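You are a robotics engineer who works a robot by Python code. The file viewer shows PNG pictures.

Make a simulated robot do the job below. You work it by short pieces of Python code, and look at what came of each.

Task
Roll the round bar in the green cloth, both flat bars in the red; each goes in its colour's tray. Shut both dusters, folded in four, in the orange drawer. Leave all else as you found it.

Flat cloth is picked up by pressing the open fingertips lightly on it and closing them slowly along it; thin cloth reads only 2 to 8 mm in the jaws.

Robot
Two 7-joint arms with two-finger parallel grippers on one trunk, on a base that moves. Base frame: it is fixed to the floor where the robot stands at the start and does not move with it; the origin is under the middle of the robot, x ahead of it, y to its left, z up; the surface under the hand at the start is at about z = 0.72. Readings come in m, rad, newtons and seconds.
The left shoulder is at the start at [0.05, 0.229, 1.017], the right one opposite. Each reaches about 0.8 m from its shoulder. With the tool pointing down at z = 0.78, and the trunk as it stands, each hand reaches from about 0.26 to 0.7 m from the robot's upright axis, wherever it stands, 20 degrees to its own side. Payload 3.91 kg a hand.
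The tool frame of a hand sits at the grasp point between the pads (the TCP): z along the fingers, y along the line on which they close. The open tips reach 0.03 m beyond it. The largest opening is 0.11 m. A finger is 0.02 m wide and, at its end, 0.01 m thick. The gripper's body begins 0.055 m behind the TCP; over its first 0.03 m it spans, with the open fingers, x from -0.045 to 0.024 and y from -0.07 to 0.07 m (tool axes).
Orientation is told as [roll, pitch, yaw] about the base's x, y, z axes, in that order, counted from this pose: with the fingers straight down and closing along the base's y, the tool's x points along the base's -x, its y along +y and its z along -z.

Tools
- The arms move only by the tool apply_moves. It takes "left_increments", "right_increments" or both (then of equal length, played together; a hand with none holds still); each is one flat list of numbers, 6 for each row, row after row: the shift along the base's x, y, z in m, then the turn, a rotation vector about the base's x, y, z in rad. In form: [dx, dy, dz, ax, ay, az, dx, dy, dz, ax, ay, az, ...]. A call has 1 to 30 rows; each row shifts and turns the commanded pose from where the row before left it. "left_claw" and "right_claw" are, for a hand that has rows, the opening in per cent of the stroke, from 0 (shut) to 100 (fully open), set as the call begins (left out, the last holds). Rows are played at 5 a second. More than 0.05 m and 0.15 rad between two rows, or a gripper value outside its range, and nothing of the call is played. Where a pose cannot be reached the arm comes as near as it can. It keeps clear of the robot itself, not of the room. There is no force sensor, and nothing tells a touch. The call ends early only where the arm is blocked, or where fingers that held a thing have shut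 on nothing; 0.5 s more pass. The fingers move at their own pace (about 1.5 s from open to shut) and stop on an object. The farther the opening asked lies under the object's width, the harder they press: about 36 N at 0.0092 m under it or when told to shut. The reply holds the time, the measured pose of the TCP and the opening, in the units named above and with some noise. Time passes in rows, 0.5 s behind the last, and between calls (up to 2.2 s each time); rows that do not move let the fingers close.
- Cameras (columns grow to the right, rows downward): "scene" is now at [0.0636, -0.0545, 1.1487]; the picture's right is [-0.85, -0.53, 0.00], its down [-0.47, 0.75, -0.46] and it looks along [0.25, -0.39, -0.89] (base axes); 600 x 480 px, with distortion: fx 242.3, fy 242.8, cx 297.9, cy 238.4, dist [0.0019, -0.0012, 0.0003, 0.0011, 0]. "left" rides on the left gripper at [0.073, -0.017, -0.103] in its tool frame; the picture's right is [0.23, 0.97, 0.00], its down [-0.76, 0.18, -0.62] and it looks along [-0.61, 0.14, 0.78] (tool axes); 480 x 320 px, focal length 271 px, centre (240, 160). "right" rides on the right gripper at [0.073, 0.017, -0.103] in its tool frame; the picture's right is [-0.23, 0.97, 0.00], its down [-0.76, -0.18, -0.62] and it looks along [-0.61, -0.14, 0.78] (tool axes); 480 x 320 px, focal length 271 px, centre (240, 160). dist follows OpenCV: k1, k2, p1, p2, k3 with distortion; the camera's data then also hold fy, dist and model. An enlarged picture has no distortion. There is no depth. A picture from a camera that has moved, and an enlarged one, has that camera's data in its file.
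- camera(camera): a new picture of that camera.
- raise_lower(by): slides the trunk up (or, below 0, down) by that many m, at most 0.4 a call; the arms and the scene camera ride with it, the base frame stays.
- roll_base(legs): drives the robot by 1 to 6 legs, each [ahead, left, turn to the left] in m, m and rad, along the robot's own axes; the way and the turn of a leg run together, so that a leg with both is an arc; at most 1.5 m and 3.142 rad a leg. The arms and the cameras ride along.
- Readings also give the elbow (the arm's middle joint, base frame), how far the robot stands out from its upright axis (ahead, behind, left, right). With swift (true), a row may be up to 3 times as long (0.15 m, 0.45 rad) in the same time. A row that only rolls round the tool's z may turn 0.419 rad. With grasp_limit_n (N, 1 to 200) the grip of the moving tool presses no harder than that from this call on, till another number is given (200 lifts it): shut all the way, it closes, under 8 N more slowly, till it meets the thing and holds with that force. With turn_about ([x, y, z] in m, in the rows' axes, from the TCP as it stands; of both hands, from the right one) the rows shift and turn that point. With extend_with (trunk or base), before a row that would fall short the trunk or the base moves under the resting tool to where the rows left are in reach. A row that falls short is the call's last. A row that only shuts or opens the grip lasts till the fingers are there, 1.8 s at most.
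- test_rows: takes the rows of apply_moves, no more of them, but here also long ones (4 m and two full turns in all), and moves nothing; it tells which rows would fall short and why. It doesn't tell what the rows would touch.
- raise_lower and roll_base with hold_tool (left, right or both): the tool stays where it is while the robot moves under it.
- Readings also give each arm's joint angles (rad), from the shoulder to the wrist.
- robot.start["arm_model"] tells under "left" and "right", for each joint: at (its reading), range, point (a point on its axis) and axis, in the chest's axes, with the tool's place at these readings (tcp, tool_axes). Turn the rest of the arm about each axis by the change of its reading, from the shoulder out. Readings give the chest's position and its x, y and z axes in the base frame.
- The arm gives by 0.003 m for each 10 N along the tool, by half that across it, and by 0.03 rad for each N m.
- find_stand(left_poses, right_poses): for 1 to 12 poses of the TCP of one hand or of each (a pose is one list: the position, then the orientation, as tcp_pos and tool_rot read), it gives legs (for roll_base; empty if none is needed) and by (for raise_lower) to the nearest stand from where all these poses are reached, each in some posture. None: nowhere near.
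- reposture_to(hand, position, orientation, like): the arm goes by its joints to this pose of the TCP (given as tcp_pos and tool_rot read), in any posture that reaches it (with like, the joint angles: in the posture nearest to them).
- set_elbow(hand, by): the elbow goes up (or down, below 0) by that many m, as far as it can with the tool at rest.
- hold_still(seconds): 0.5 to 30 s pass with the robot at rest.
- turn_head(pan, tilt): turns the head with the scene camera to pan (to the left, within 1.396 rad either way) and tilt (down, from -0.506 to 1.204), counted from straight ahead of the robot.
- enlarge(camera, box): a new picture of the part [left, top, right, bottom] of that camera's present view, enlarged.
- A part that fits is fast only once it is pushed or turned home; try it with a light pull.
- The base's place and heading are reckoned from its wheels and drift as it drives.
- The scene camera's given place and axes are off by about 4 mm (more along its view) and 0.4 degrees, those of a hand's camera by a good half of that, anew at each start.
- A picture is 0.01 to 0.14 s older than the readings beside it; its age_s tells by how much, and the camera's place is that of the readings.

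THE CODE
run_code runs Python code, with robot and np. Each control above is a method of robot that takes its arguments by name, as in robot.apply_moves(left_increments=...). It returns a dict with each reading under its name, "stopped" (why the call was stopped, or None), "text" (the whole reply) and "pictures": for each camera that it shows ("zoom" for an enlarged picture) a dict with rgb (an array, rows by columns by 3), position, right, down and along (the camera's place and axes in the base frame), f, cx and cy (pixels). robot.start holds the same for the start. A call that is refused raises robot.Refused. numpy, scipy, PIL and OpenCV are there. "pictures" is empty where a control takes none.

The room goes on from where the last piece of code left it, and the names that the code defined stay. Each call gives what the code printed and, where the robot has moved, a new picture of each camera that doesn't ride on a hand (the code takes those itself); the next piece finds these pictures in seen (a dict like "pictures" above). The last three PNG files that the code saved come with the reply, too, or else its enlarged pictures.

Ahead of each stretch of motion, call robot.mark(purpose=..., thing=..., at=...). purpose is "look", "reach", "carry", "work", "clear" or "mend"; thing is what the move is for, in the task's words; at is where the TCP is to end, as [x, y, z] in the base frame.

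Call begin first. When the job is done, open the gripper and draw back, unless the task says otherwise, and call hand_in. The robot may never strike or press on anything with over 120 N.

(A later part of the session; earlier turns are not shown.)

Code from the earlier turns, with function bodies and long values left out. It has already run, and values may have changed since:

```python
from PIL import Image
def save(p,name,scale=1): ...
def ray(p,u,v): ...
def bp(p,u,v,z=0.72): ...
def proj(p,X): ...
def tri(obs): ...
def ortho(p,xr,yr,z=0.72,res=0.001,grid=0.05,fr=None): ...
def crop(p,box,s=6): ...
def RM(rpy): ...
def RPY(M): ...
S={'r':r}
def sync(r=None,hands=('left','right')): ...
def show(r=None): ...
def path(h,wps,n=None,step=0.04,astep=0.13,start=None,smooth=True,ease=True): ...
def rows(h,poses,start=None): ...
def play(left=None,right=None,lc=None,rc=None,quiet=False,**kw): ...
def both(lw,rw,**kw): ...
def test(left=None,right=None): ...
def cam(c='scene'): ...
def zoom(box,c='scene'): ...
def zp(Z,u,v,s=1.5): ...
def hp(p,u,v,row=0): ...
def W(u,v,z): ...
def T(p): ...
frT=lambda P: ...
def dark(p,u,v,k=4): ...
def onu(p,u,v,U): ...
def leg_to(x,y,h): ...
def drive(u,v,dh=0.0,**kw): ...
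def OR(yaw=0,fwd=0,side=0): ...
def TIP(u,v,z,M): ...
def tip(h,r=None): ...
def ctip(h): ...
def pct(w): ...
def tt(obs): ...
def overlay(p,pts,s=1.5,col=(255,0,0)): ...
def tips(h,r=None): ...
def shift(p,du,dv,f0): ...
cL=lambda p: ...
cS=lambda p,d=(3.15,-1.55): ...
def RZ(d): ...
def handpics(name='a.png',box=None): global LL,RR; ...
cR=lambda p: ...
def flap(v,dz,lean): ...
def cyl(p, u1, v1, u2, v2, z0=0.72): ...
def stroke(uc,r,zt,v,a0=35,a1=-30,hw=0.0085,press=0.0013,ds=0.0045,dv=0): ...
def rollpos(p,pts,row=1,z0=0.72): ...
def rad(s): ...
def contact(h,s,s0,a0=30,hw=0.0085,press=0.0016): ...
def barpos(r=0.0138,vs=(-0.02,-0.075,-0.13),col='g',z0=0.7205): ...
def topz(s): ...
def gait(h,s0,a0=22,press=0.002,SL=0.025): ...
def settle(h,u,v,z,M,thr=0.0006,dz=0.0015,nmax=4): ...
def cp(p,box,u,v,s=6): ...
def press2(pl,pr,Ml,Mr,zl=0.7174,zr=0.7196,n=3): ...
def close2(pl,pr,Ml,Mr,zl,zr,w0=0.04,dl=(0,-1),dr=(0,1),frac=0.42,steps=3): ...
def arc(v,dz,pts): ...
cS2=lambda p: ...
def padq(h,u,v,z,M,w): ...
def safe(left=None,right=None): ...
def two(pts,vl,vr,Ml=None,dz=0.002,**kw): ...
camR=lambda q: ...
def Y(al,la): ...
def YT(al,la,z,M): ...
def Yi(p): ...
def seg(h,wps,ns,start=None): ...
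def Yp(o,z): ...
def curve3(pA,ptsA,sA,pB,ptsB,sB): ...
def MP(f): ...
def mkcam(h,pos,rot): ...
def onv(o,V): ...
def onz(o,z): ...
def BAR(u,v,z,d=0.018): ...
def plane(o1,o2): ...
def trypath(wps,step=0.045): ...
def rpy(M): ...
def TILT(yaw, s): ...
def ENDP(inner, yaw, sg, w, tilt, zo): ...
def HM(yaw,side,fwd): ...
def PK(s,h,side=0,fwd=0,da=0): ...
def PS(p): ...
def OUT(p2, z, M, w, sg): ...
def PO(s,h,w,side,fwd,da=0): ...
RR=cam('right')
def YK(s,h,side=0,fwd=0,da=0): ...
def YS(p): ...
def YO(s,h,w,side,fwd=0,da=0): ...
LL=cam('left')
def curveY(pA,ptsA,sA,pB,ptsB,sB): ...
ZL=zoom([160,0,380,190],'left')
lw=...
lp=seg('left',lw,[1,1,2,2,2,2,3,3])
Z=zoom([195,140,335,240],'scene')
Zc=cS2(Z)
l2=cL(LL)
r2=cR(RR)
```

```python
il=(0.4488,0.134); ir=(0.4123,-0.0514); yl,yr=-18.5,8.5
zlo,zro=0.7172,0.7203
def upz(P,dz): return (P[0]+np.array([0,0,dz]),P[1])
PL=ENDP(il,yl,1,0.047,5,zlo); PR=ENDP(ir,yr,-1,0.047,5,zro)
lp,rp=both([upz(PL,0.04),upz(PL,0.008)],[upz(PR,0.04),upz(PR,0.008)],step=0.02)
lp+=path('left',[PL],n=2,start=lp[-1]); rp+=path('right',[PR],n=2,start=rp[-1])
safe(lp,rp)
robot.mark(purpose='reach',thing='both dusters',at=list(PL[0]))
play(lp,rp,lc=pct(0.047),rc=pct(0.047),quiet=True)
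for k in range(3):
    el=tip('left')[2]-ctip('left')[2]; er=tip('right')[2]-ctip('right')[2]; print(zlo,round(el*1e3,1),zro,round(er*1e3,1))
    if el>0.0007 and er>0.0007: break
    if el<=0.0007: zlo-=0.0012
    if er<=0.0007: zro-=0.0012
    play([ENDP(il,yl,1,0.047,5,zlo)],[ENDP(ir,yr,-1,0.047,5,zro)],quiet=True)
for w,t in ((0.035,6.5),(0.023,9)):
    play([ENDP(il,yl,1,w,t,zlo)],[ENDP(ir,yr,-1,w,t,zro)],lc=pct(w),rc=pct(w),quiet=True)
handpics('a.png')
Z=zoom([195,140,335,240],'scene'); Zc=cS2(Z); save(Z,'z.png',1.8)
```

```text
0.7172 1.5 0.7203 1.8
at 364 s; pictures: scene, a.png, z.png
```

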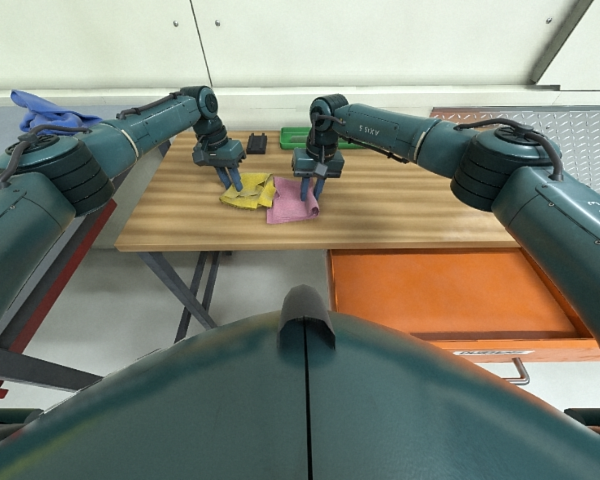

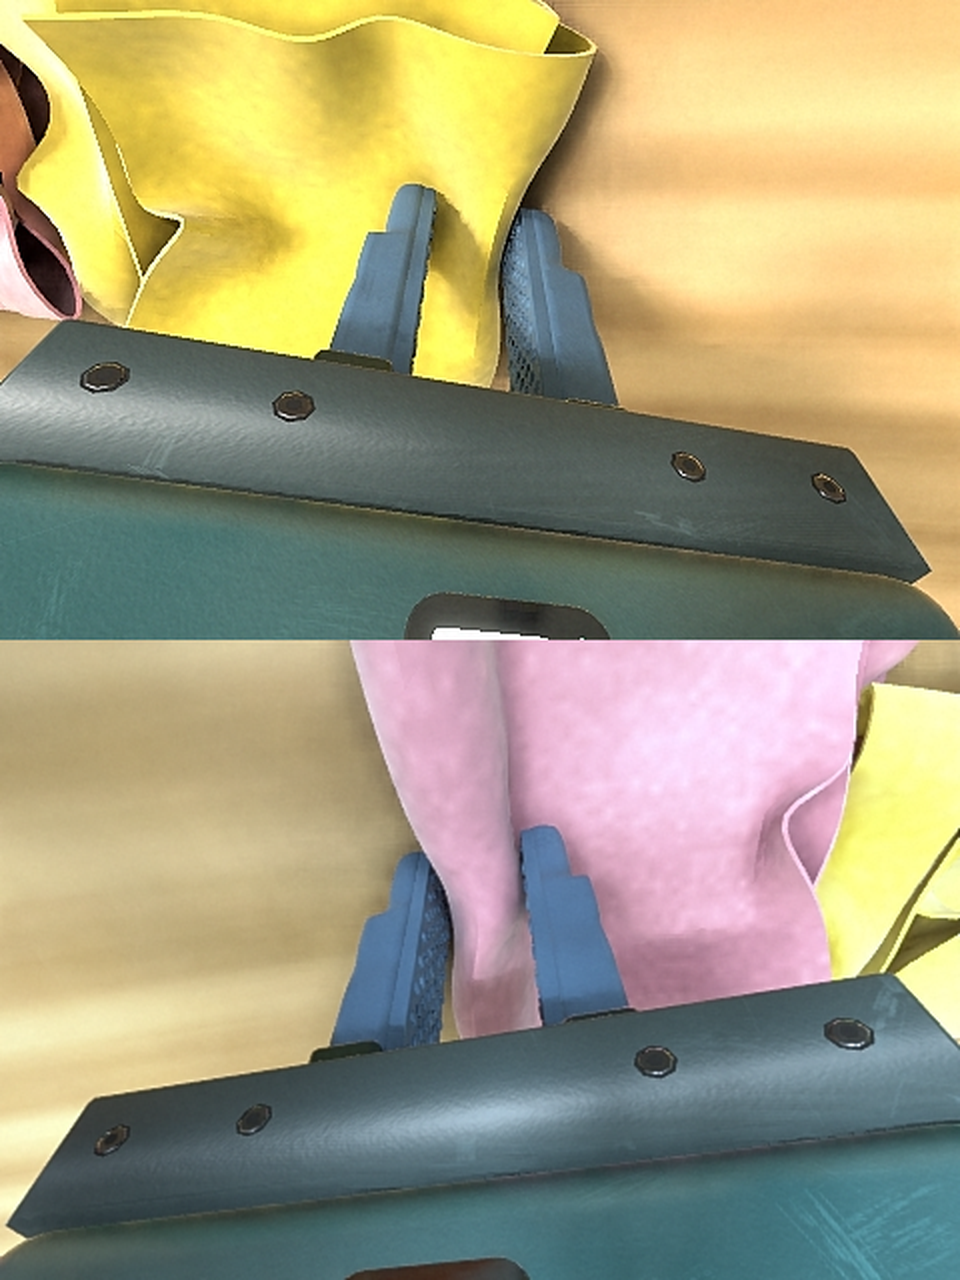

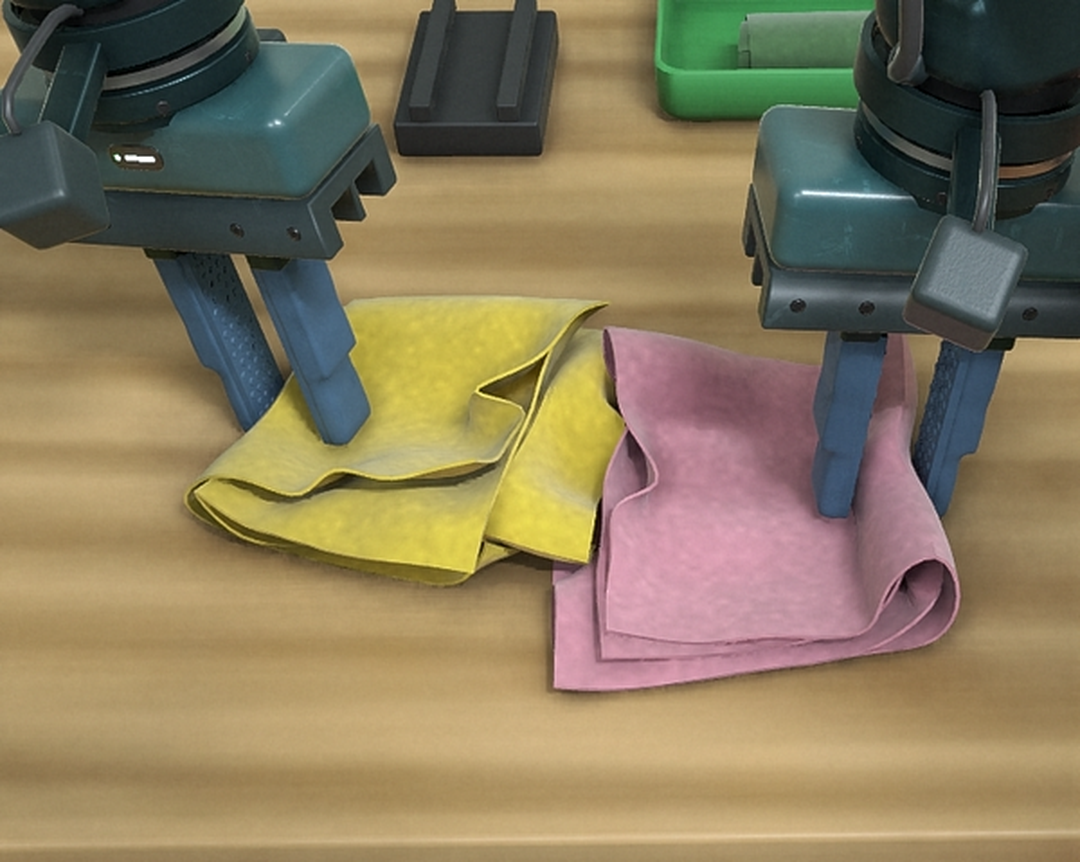

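```python
play([ENDP(il,yl,1,0.013,13,zlo+0.0004)],[ENDP(ir,yr,-1,0.013,13,zro+0.0004)],lc=pct(0.013),rc=pct(0.013),quiet=True)
play([ENDP(il,yl,1,0.006,14,zlo+0.0015)]*2,[ENDP(ir,yr,-1,0.006,14,zro+0.0015)]*2,lc=0,rc=0,quiet=True)
print(S['r']['left_gripper_width'],S['r']['right_gripper_width'],tip('left'),tip('right'))
robot.mark(purpose='carry',thing='both dusters',at=list(W(0.19,-0.40,0.61)))
tl=ctip('left'); tr=ctip('right')
lp,rp=both([TIP(tl[0]-0.004,tl[1]-0.008,0.76,TILT(-16,-19))],[TIP(tr[0],tr[1]+0.006,0.762,TILT(8,19))],step=0.012)
safe(lp,rp); play(lp,rp,quiet=True)
print(S['r']['left_gripper_width'],S['r']['right_gripper_width'])
handpics('a.png')
Z=zoom([195,140,335,240],'scene'); Zc=cS2(Z); save(Z,'z.png',1.8)
```

```text
0.0053 0.0073 [0.44875642 0.13662042 0.72138875] [ 0.41185098 -0.05475646  0.72603263]
0.0023 0.0033
at 367 s; pictures: scene, a.png, z.png
```

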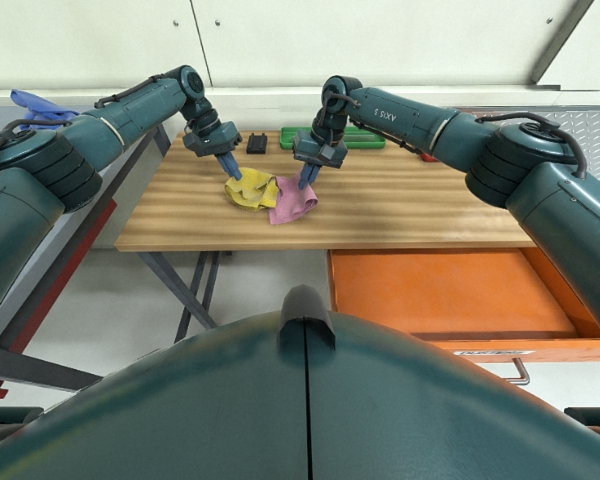

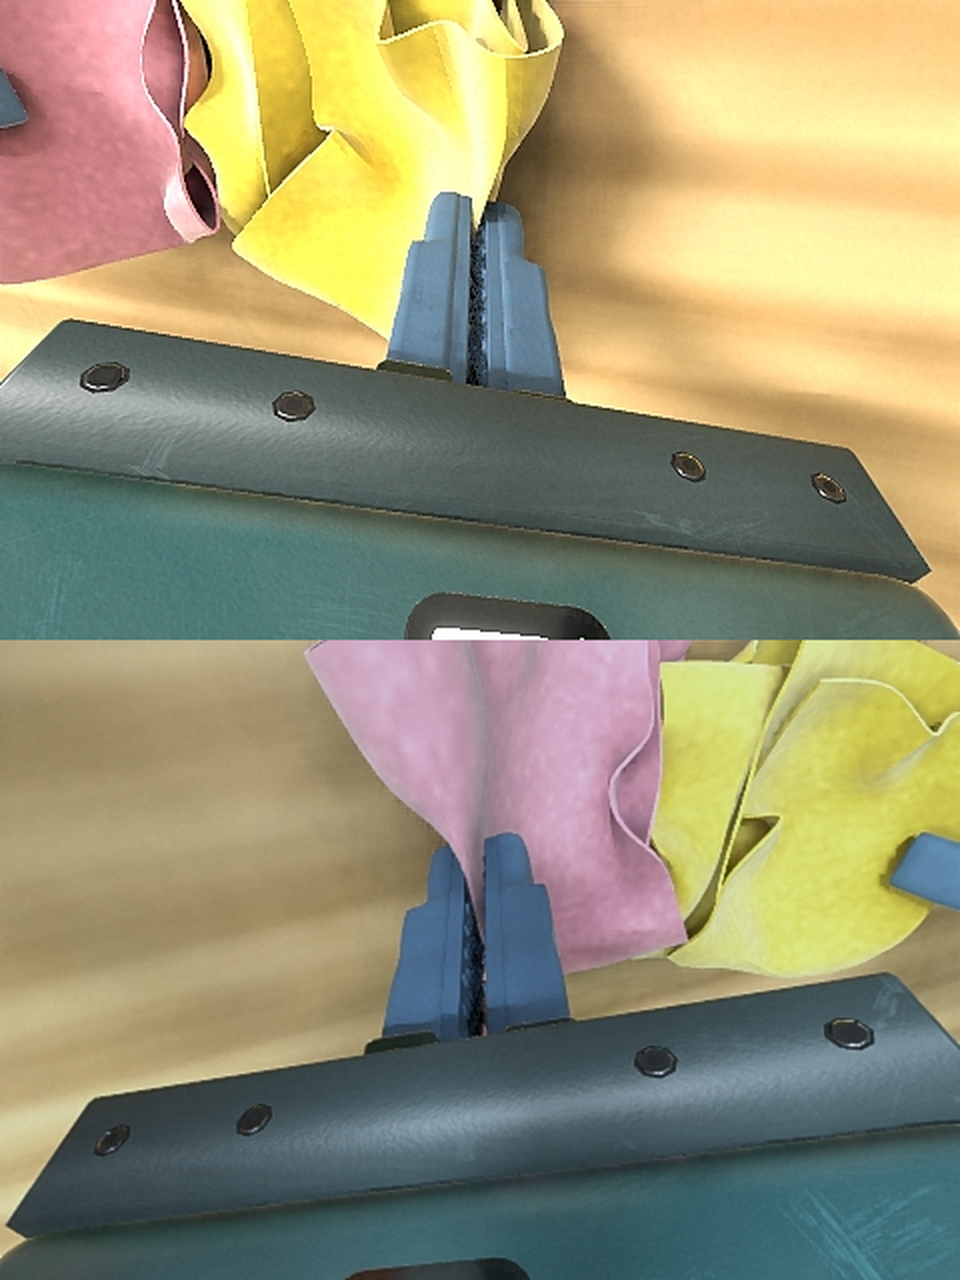

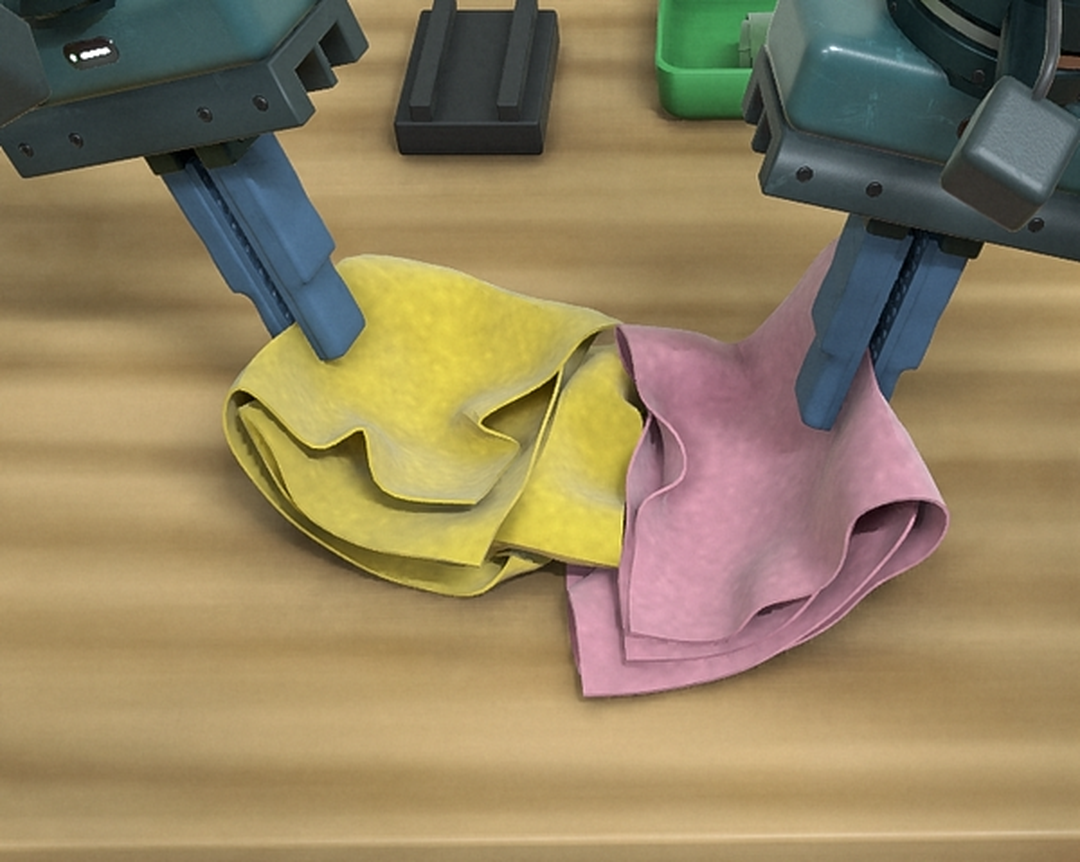

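```python
lp,rp=both([TIP(0.438,0.113,0.795,TILT(-13,-24)),TIP(0.43,0.11,0.84,TILT(-11,-27))],[TIP(0.411,-0.03,0.797,TILT(7,24)),TIP(0.403,-0.028,0.842,TILT(6,27))],step=0.016)
safe(lp,rp); play(lp,rp,quiet=True)
print(S['r']['left_gripper_width'],S['r']['right_gripper_width'])
handpics('a.png')
Z=zoom([195,120,335,240],'scene'); Zc=cS2(Z); save(Z,'z.png',1.8)
```

```text
0.0023 0.0033
at 369 s; pictures: scene, a.png, z.png
```

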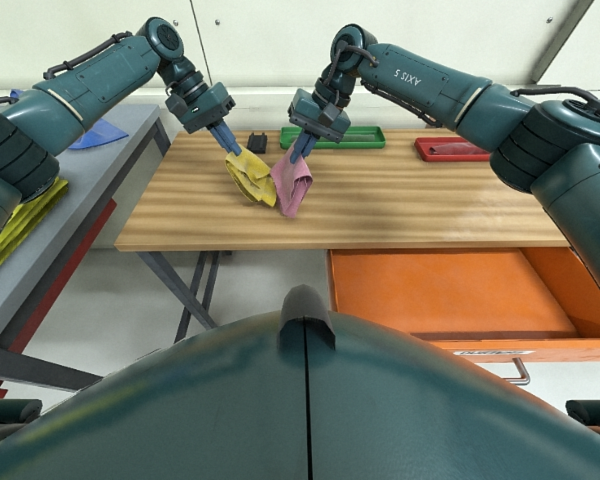

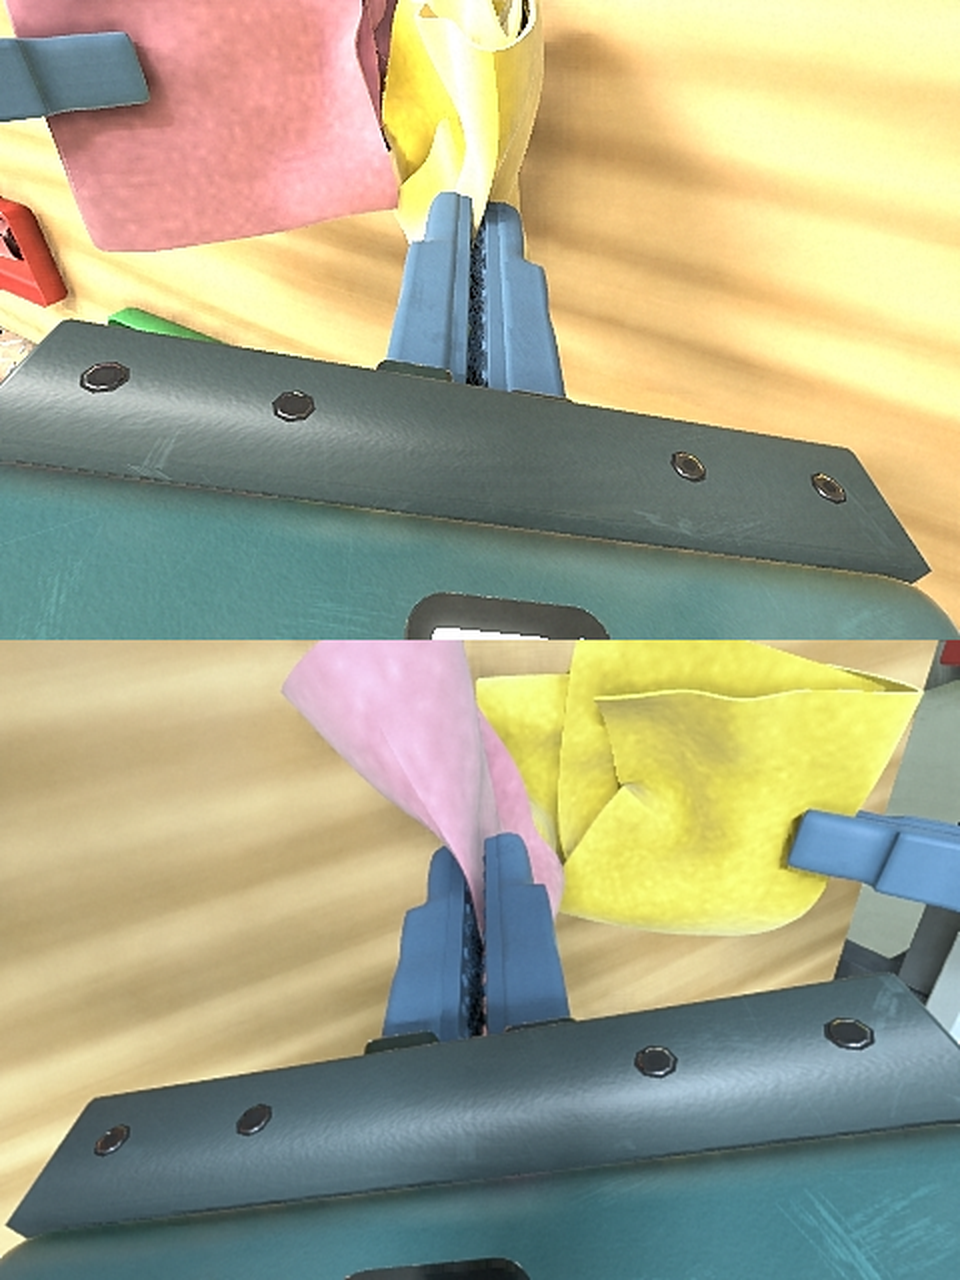

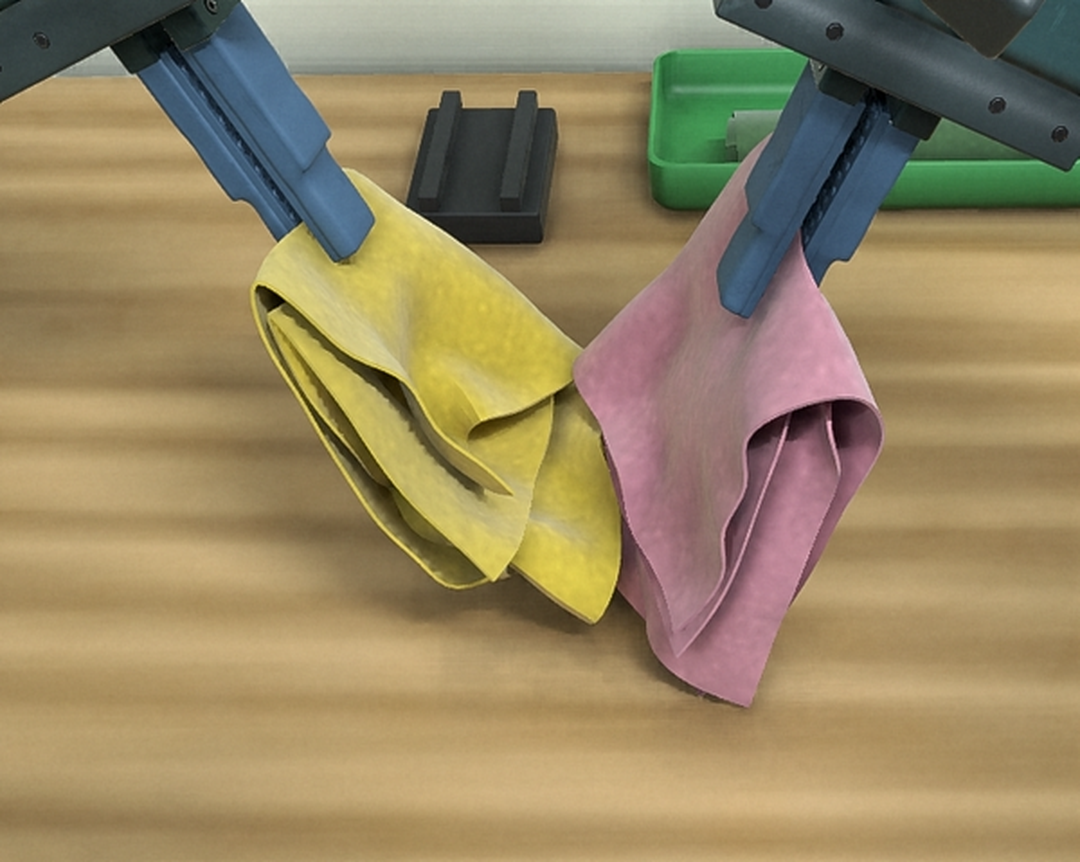

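```python
lp,rp=both([TIP(0.415,0.108,0.872,TILT(-9,-27)),TIP(0.30,0.066,0.875,TILT(-6,-27))],[TIP(0.385,-0.026,0.875,TILT(5,27)),TIP(0.268,-0.064,0.878,TILT(3,27))],step=0.03)
safe(lp,rp)
robot.mark(purpose='carry',thing='both dusters',at=list(W(0.19,-0.40,0.61)))
play(lp,rp,quiet=True)
drive(-0.228,-0.425)
handpics('a.png')
p=cS2(cam('scene')); save(p,'s.png',2)
```

```text
leg [-0.05377081240022861, -0.386188986960308, -0.0017240945794239904]
t 375.1 stopped None
left [ 0.1895 -0.3375  0.9016] [-0.469  0.004 -0.278] w 0.0023 elb [ 0.064 -0.003  1.005] err [0. 0. 0.] q [ 1.5   0.74 -1.3   1.68  1.86 -1.45  0.84]
right [ 0.1298 -0.4873  0.9043] [ 0.47  -0.002 -0.124] w 0.0033 elb [-0.055 -0.812  1.016] err [0. 0. 0.] q [ 1.55  0.62 -1.37  1.8  -1.34  1.33 -2.01]
base [-0.2948, -0.3718, -0.171] chest [-0.2962, -0.3708, 1.0169]
at 376 s; pictures: scene, a.png, s.png
```

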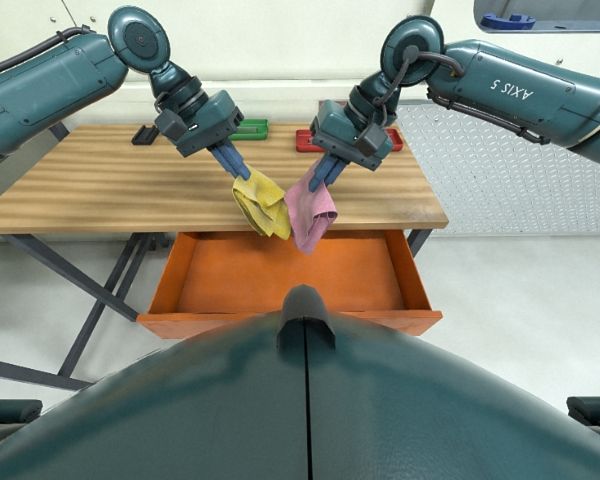

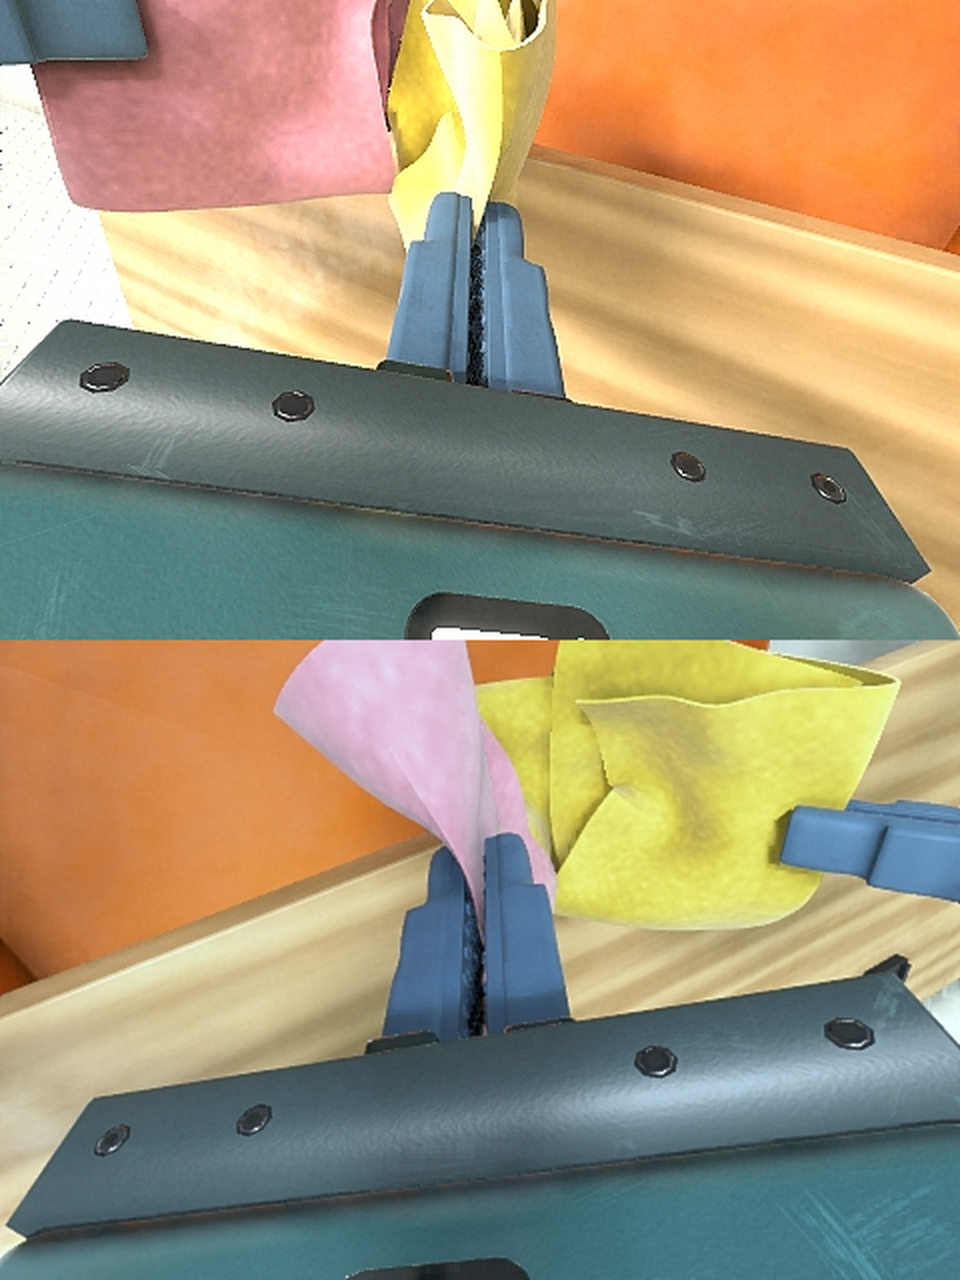

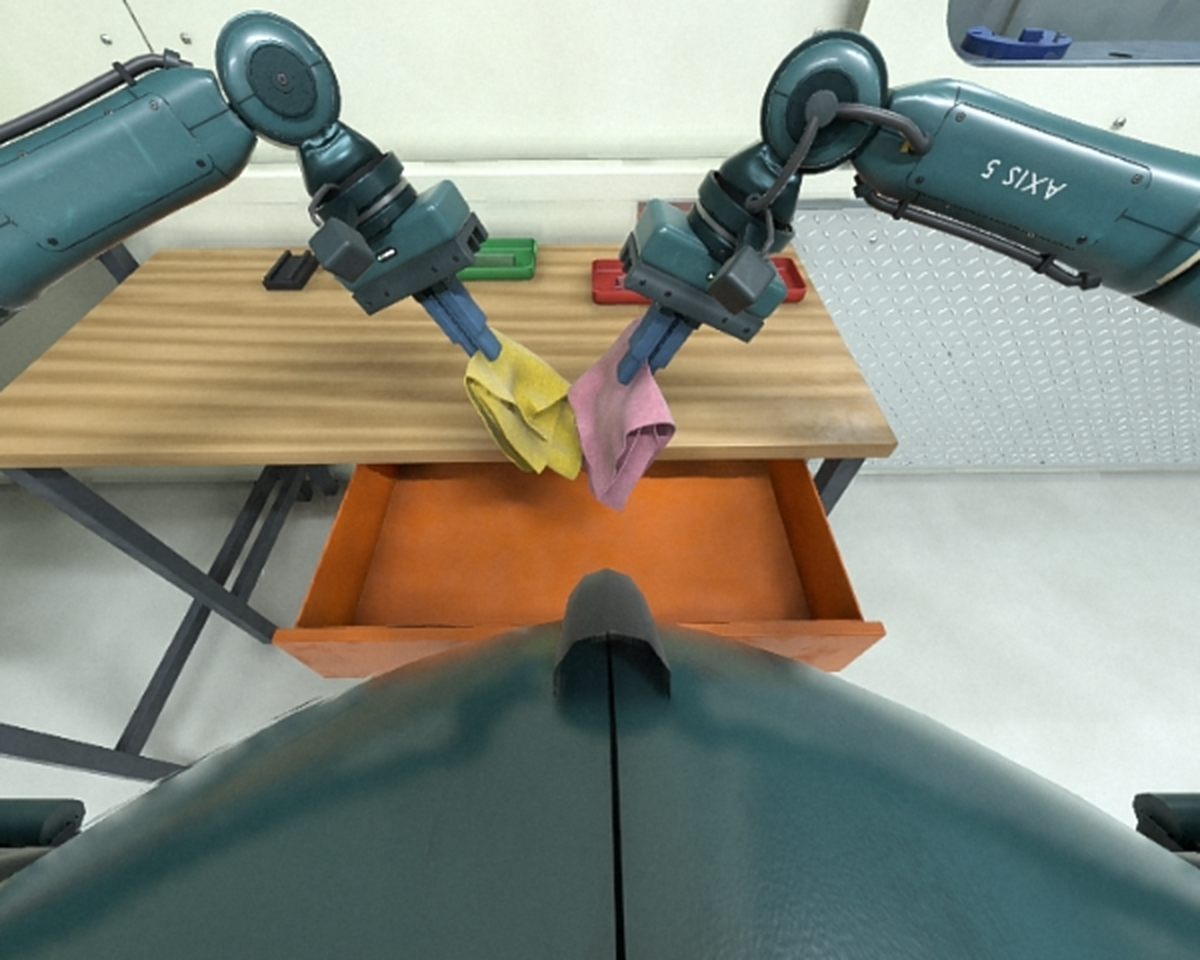

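```python
Z=zoom([125,150,455,350],'scene'); Zc=cS2(Z); save(Z,'z.png',2.2)
Z2=zoom([225,150,345,262],'scene'); save(Z2,'z2.png',1.6)
print(tip('left'),tip('right'),T(np.array(S['r']['robot x, y, heading'][:2]+[0])))
```

```text
[ 0.24627553 -0.31093572  0.87483959] [ 0.21544193 -0.44203547  0.877553  ] [-0.22233287 -0.41917821  0.        ]
at 377 s; pictures: z.png, z2.png
```

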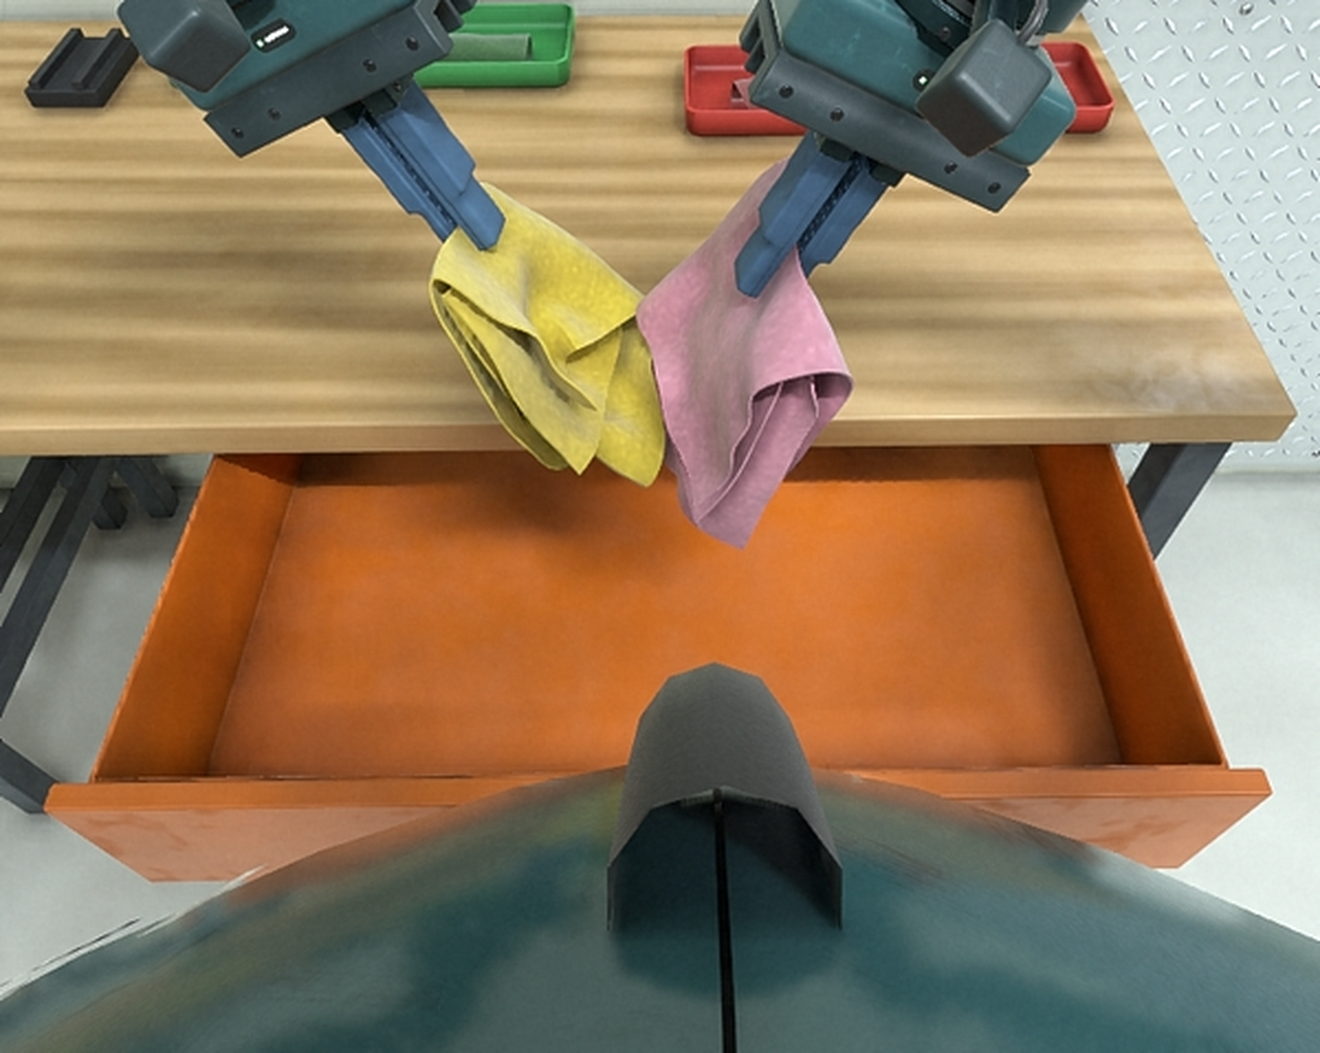

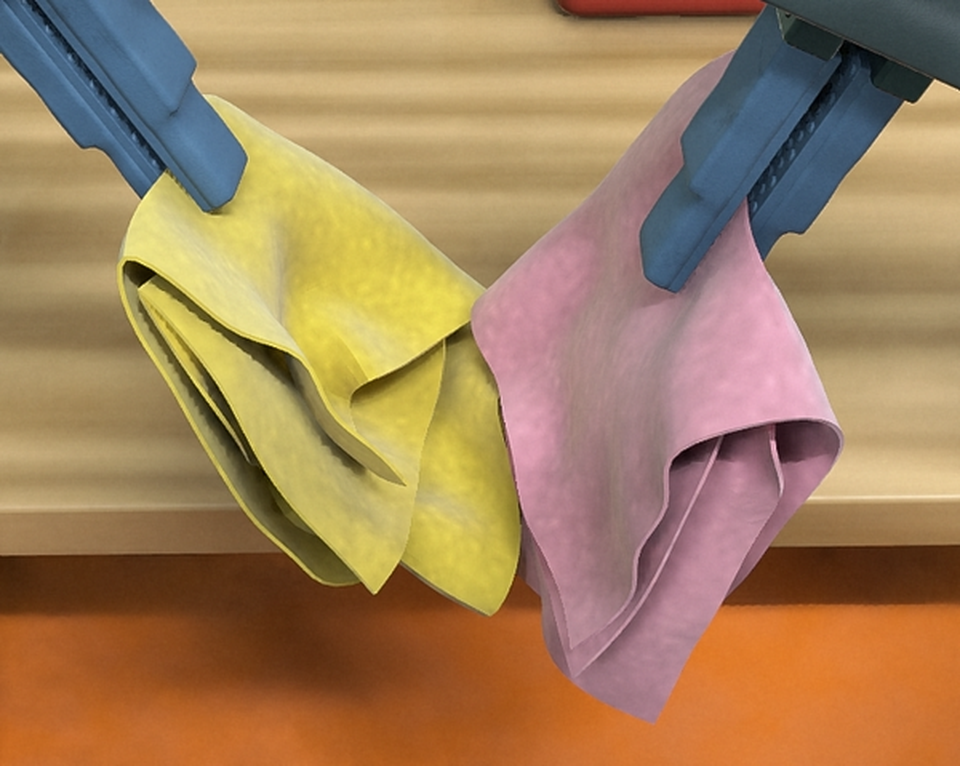

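```python
import inspect
show()
```

```text
t 375.1 stopped None
left [ 0.1895 -0.3375  0.9016] [-0.469  0.004 -0.278] w 0.0023 elb [ 0.064 -0.003  1.005] err [0. 0. 0.] q [ 1.5   0.74 -1.3   1.68  1.86 -1.45  0.84]
right [ 0.1298 -0.4873  0.9043] [ 0.47  -0.002 -0.124] w 0.0033 elb [-0.055 -0.812  1.016] err [0. 0. 0.] q [ 1.55  0.62 -1.37  1.8  -1.34  1.33 -2.01]
base [-0.2948, -0.3718, -0.171] chest [-0.2962, -0.3708, 1.0169]
at 377 s; pictures: none, as the robot has not moved
```

```python
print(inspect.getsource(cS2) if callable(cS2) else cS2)
def P(x,y,z): return T(bp(*zp(Zc,x,y,2.2),z)).round(4)
print('table edge',P(0,430,.72),P(1296,413,.72))
print('front inner top',P(92,781,.687),P(1227,768,.687))
print('front outer top',P(46,810,.687),P(1271,795,.687))
print('front bottom',P(152,882,.555),P(1180,868,.555))
for z in (0.687,0.67,0.66):
    print(z,'left wall top',P(216,456,z),P(92,780,z),'right',P(1112,445,z),P(1226,765,z))
for z in (0.56,0.567,0.575,0.585):
    print(z,'left junction',P(298,487,z),P(210,772,z),'right',P(1036,470,z),P(1120,763,z))
Z2=zoom([125,150,455,350]); save(Z2,'a.png',2.2)
sc=cam(); save(sc,'b.png',2)
handpics('c.png')
```

```text
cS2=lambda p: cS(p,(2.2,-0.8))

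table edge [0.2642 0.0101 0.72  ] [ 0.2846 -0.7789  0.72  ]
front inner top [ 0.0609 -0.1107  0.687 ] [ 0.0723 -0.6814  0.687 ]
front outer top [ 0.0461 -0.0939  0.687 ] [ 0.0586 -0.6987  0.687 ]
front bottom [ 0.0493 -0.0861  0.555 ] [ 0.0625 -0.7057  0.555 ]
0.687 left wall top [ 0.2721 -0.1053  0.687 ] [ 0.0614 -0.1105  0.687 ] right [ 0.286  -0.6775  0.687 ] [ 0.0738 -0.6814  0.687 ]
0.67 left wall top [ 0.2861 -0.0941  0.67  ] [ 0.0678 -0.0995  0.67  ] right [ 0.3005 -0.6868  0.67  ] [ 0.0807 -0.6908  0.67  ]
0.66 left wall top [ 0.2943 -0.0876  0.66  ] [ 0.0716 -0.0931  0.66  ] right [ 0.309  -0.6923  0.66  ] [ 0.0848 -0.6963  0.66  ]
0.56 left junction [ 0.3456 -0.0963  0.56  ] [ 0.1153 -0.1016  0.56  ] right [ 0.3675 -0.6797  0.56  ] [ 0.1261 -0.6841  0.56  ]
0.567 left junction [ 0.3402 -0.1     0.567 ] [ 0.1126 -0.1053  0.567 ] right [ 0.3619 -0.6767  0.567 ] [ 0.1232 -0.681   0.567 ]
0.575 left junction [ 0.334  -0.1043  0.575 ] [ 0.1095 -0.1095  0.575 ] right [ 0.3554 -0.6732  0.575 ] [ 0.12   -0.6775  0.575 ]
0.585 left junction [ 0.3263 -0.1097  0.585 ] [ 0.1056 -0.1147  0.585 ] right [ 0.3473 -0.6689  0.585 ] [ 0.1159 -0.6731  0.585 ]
at 377 s; pictures: a.png, b.png, c.png
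```

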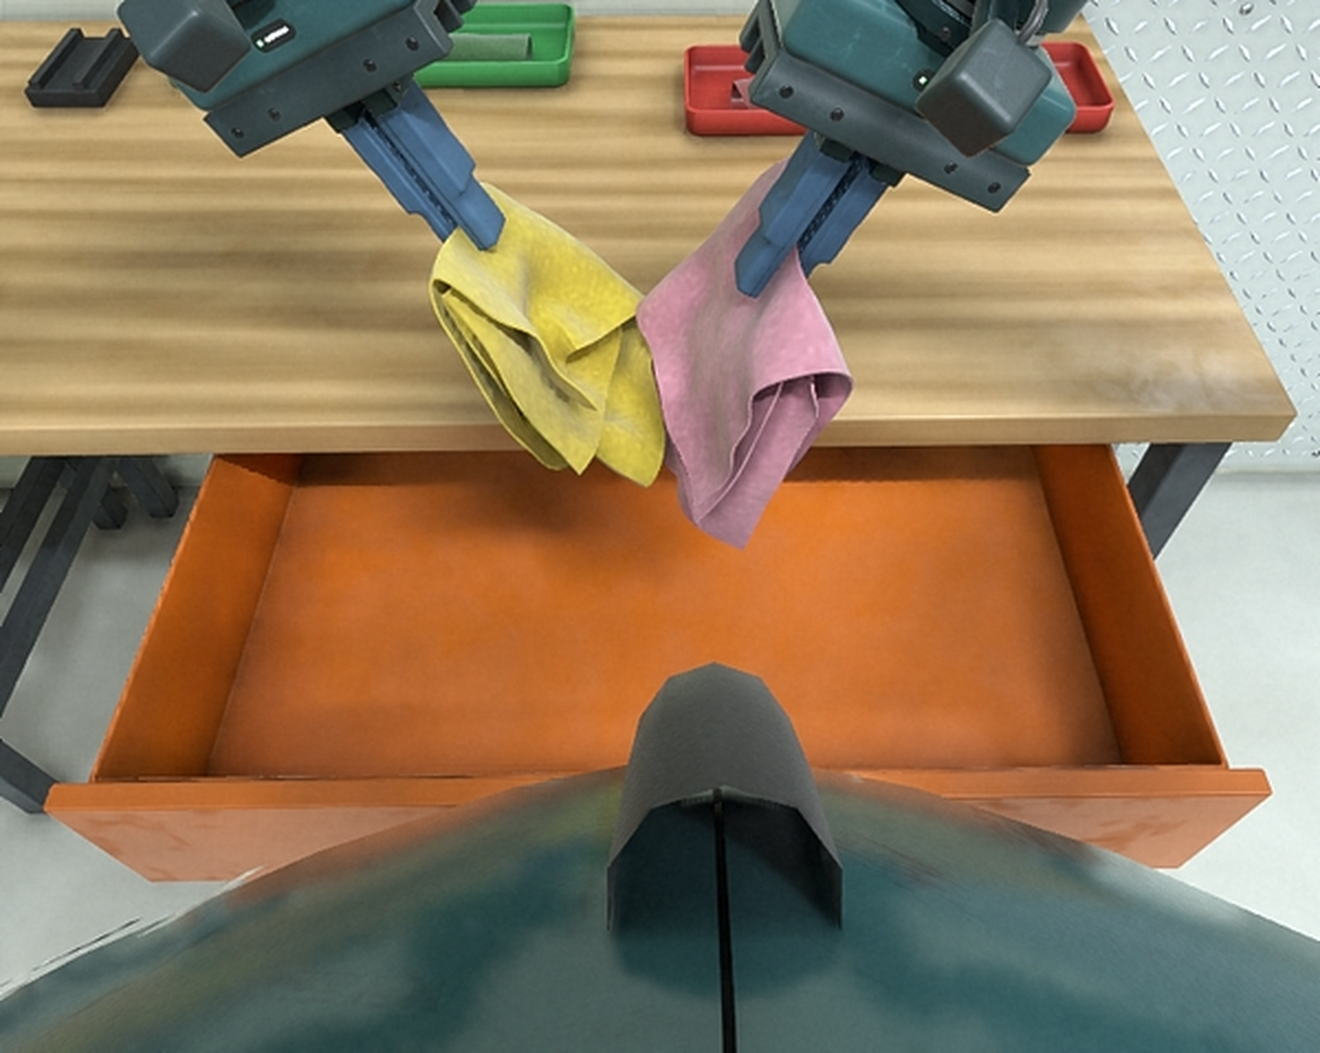

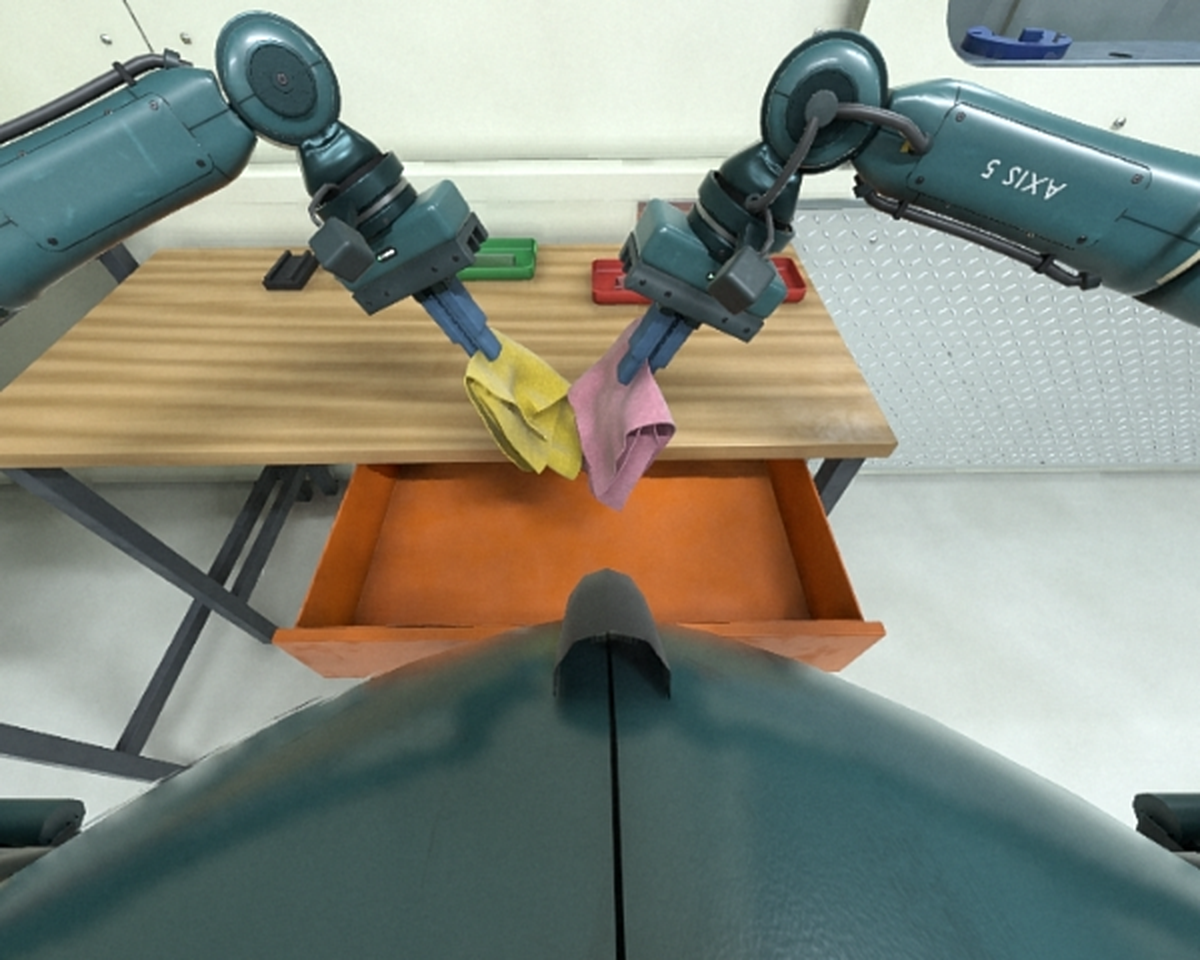

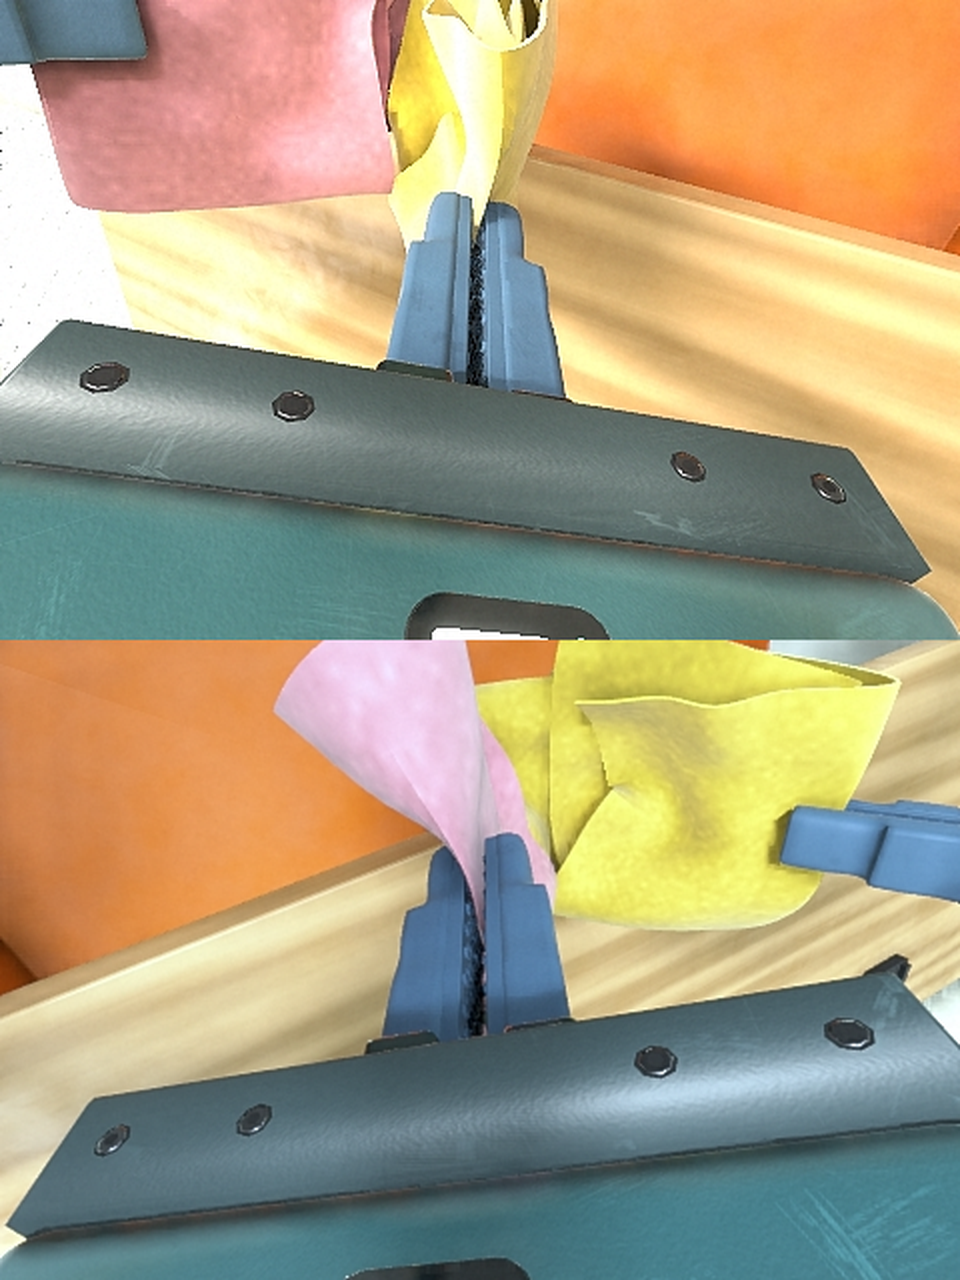

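```python
Z2c=cS2(Z2)
tl,tr=tip('left'),tip('right'); print(tl,tr)
def ond(o,c,D):
    oo,d=ray(*o); cc=W(*c); b=(cc-oo)@d; h2=np.sum((cc-oo)**2)-b*b
    if h2>D*D: return T(oo+d*b).round(3),np.sqrt(h2)
    s=np.sqrt(D*D-h2); return T(oo+d*(b-s)).round(3),T(oo+d*(b+s)).round(3)
for D in (0.115,0.125,0.135):
    print(D,'pink',ond(zp(Z2c,745,547,2.2),tr,D))
    print(D,'yel1',ond(zp(Z2c,650,485,2.2),tl,D))
    print(D,'yel2',ond(zp(Z2c,582,472,2.2),tl,D))
print('pink near fold corner',tt([zp(Z2c,852,378,2.2),hp(cR(RR),276,710,1)]))
print('yel near fold corner',tt([zp(Z2c,430,285,2.2),hp(cR(RR),899,680,1)]))
print('yel flap corner',tt([zp(Z2c,597,409,2.2),hp(cR(RR),577,703,1)]))
print('link',tt([zp(Z2c,637,316,2.2),hp(cR(RR),558,872,1)]))
print(T(np.array(Z2c['position'])),T(np.array(RR['position'])),T(np.array(LL['position'])))
```

```text
[ 0.24627553 -0.31093572  0.87483959] [ 0.21544193 -0.44203547  0.877553  ]
0.115 pink (array([ 0.12 , -0.435,  0.812]), np.float64(0.11616945838194273))
0.115 yel1 (array([ 0.161, -0.391,  0.803]), np.float64(0.13745629215971672))
0.115 yel2 (array([ 0.167, -0.359,  0.804]), np.float64(0.11619081649512968))
0.125 pink (array([ 0.094, -0.433,  0.85 ]), array([ 0.146, -0.436,  0.774]))
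0.125 yel1 (array([ 0.161, -0.391,  0.803]), np.float64(0.13745629215971672))
0.125 yel2 (array([ 0.139, -0.365,  0.84 ]), array([ 0.196, -0.353,  0.768]))
0.135 pink (array([ 0.081, -0.432,  0.869]), array([ 0.159, -0.437,  0.755]))
0.135 yel1 (array([ 0.161, -0.391,  0.803]), np.float64(0.13745629215971672))
0.135 yel2 (array([ 0.125, -0.367,  0.857]), array([ 0.21 , -0.35 ,  0.751]))
pink near fold corner (array([ 0.1639, -0.4785,  0.8718]), array([0.8, 0.8]))
yel near fold corner (array([ 0.1988, -0.3   ,  0.8912]), array([0.3, 0.3]))
yel flap corner (array([ 0.1983, -0.3649,  0.813 ]), array([1.2, 1.2]))
link (array([ 0.2675, -0.3805,  0.8107]), array([1., 1.]))
[-0.11873452 -0.41793273  1.1621    ] [ 0.14454556 -0.49111061  1.0039    ] [ 0.17897728 -0.25919318  1.0013    ]
at 377 s; pictures: none, as the robot has not moved
```

```python
F=0.572
LA=[TIP(0.195,-0.307,0.82,TILT(-6,-29)),TIP(0.178,-0.305,F+0.165,TILT(-6,-30))]
RA=[TIP(0.170,-0.420,0.81,TILT(1,30)),TIP(0.157,-0.405,F+0.145,TILT(0,33))]
l,r_=both(LA,RA,step=0.025)
print(len(l)); safe(l,r_)
# check that the rest of the lay-down is in reach too
l2=seg('left',[TIP(0.185,-0.355,F+0.11,TILT(-7,-30)),TIP(0.205,-0.315,F+0.013,HM(-10,-30,-3))],[4,6],start=l[-1])
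r2=seg('right',[TIP(0.172,-0.46,F+0.09,TILT(3,32)),TIP(0.192,-0.505,F+0.013,HM(6,30,-3))],[4,6],start=r_[-1])
print(test(l+l2,r_+r2))
robot.mark(purpose='carry',thing='both folded dusters, into the orange drawer',at=[float(x) for x in r_[-1][0]])
play(l,r_)
print(tip('left'),tip('right'))
Z=zoom([190,190,410,350]); Zc=cS2(Z); save(Z,'a.png',2.0); handpics('c.png')
```

```text
9
every row is in reach
t 379.4 stopped None
left [ 0.1233 -0.3185  0.763 ] [-0.518  0.002 -0.288] w 0.0023 elb [0.022 0.043 0.947] err [-0.6 -0.6  0. ] q [ 1.21  0.92 -1.42  1.95  1.66 -1.13  0.82]
right [ 0.078  -0.443   0.7431] [ 0.579 -0.002 -0.18 ] w 0.0033 elb [-0.075 -0.814  0.927] err [ 0.2 -0.1  0.9] q [ 1.22  0.64 -1.55  1.98 -1.76  0.95 -1.84]
base [-0.2948, -0.372, -0.171] chest [-0.2964, -0.3711, 1.0169]
[ 0.1775089  -0.30555959  0.73693572] [ 0.15720407 -0.4050361   0.71798974]
at 380 s; pictures: scene, a.png, c.png
```

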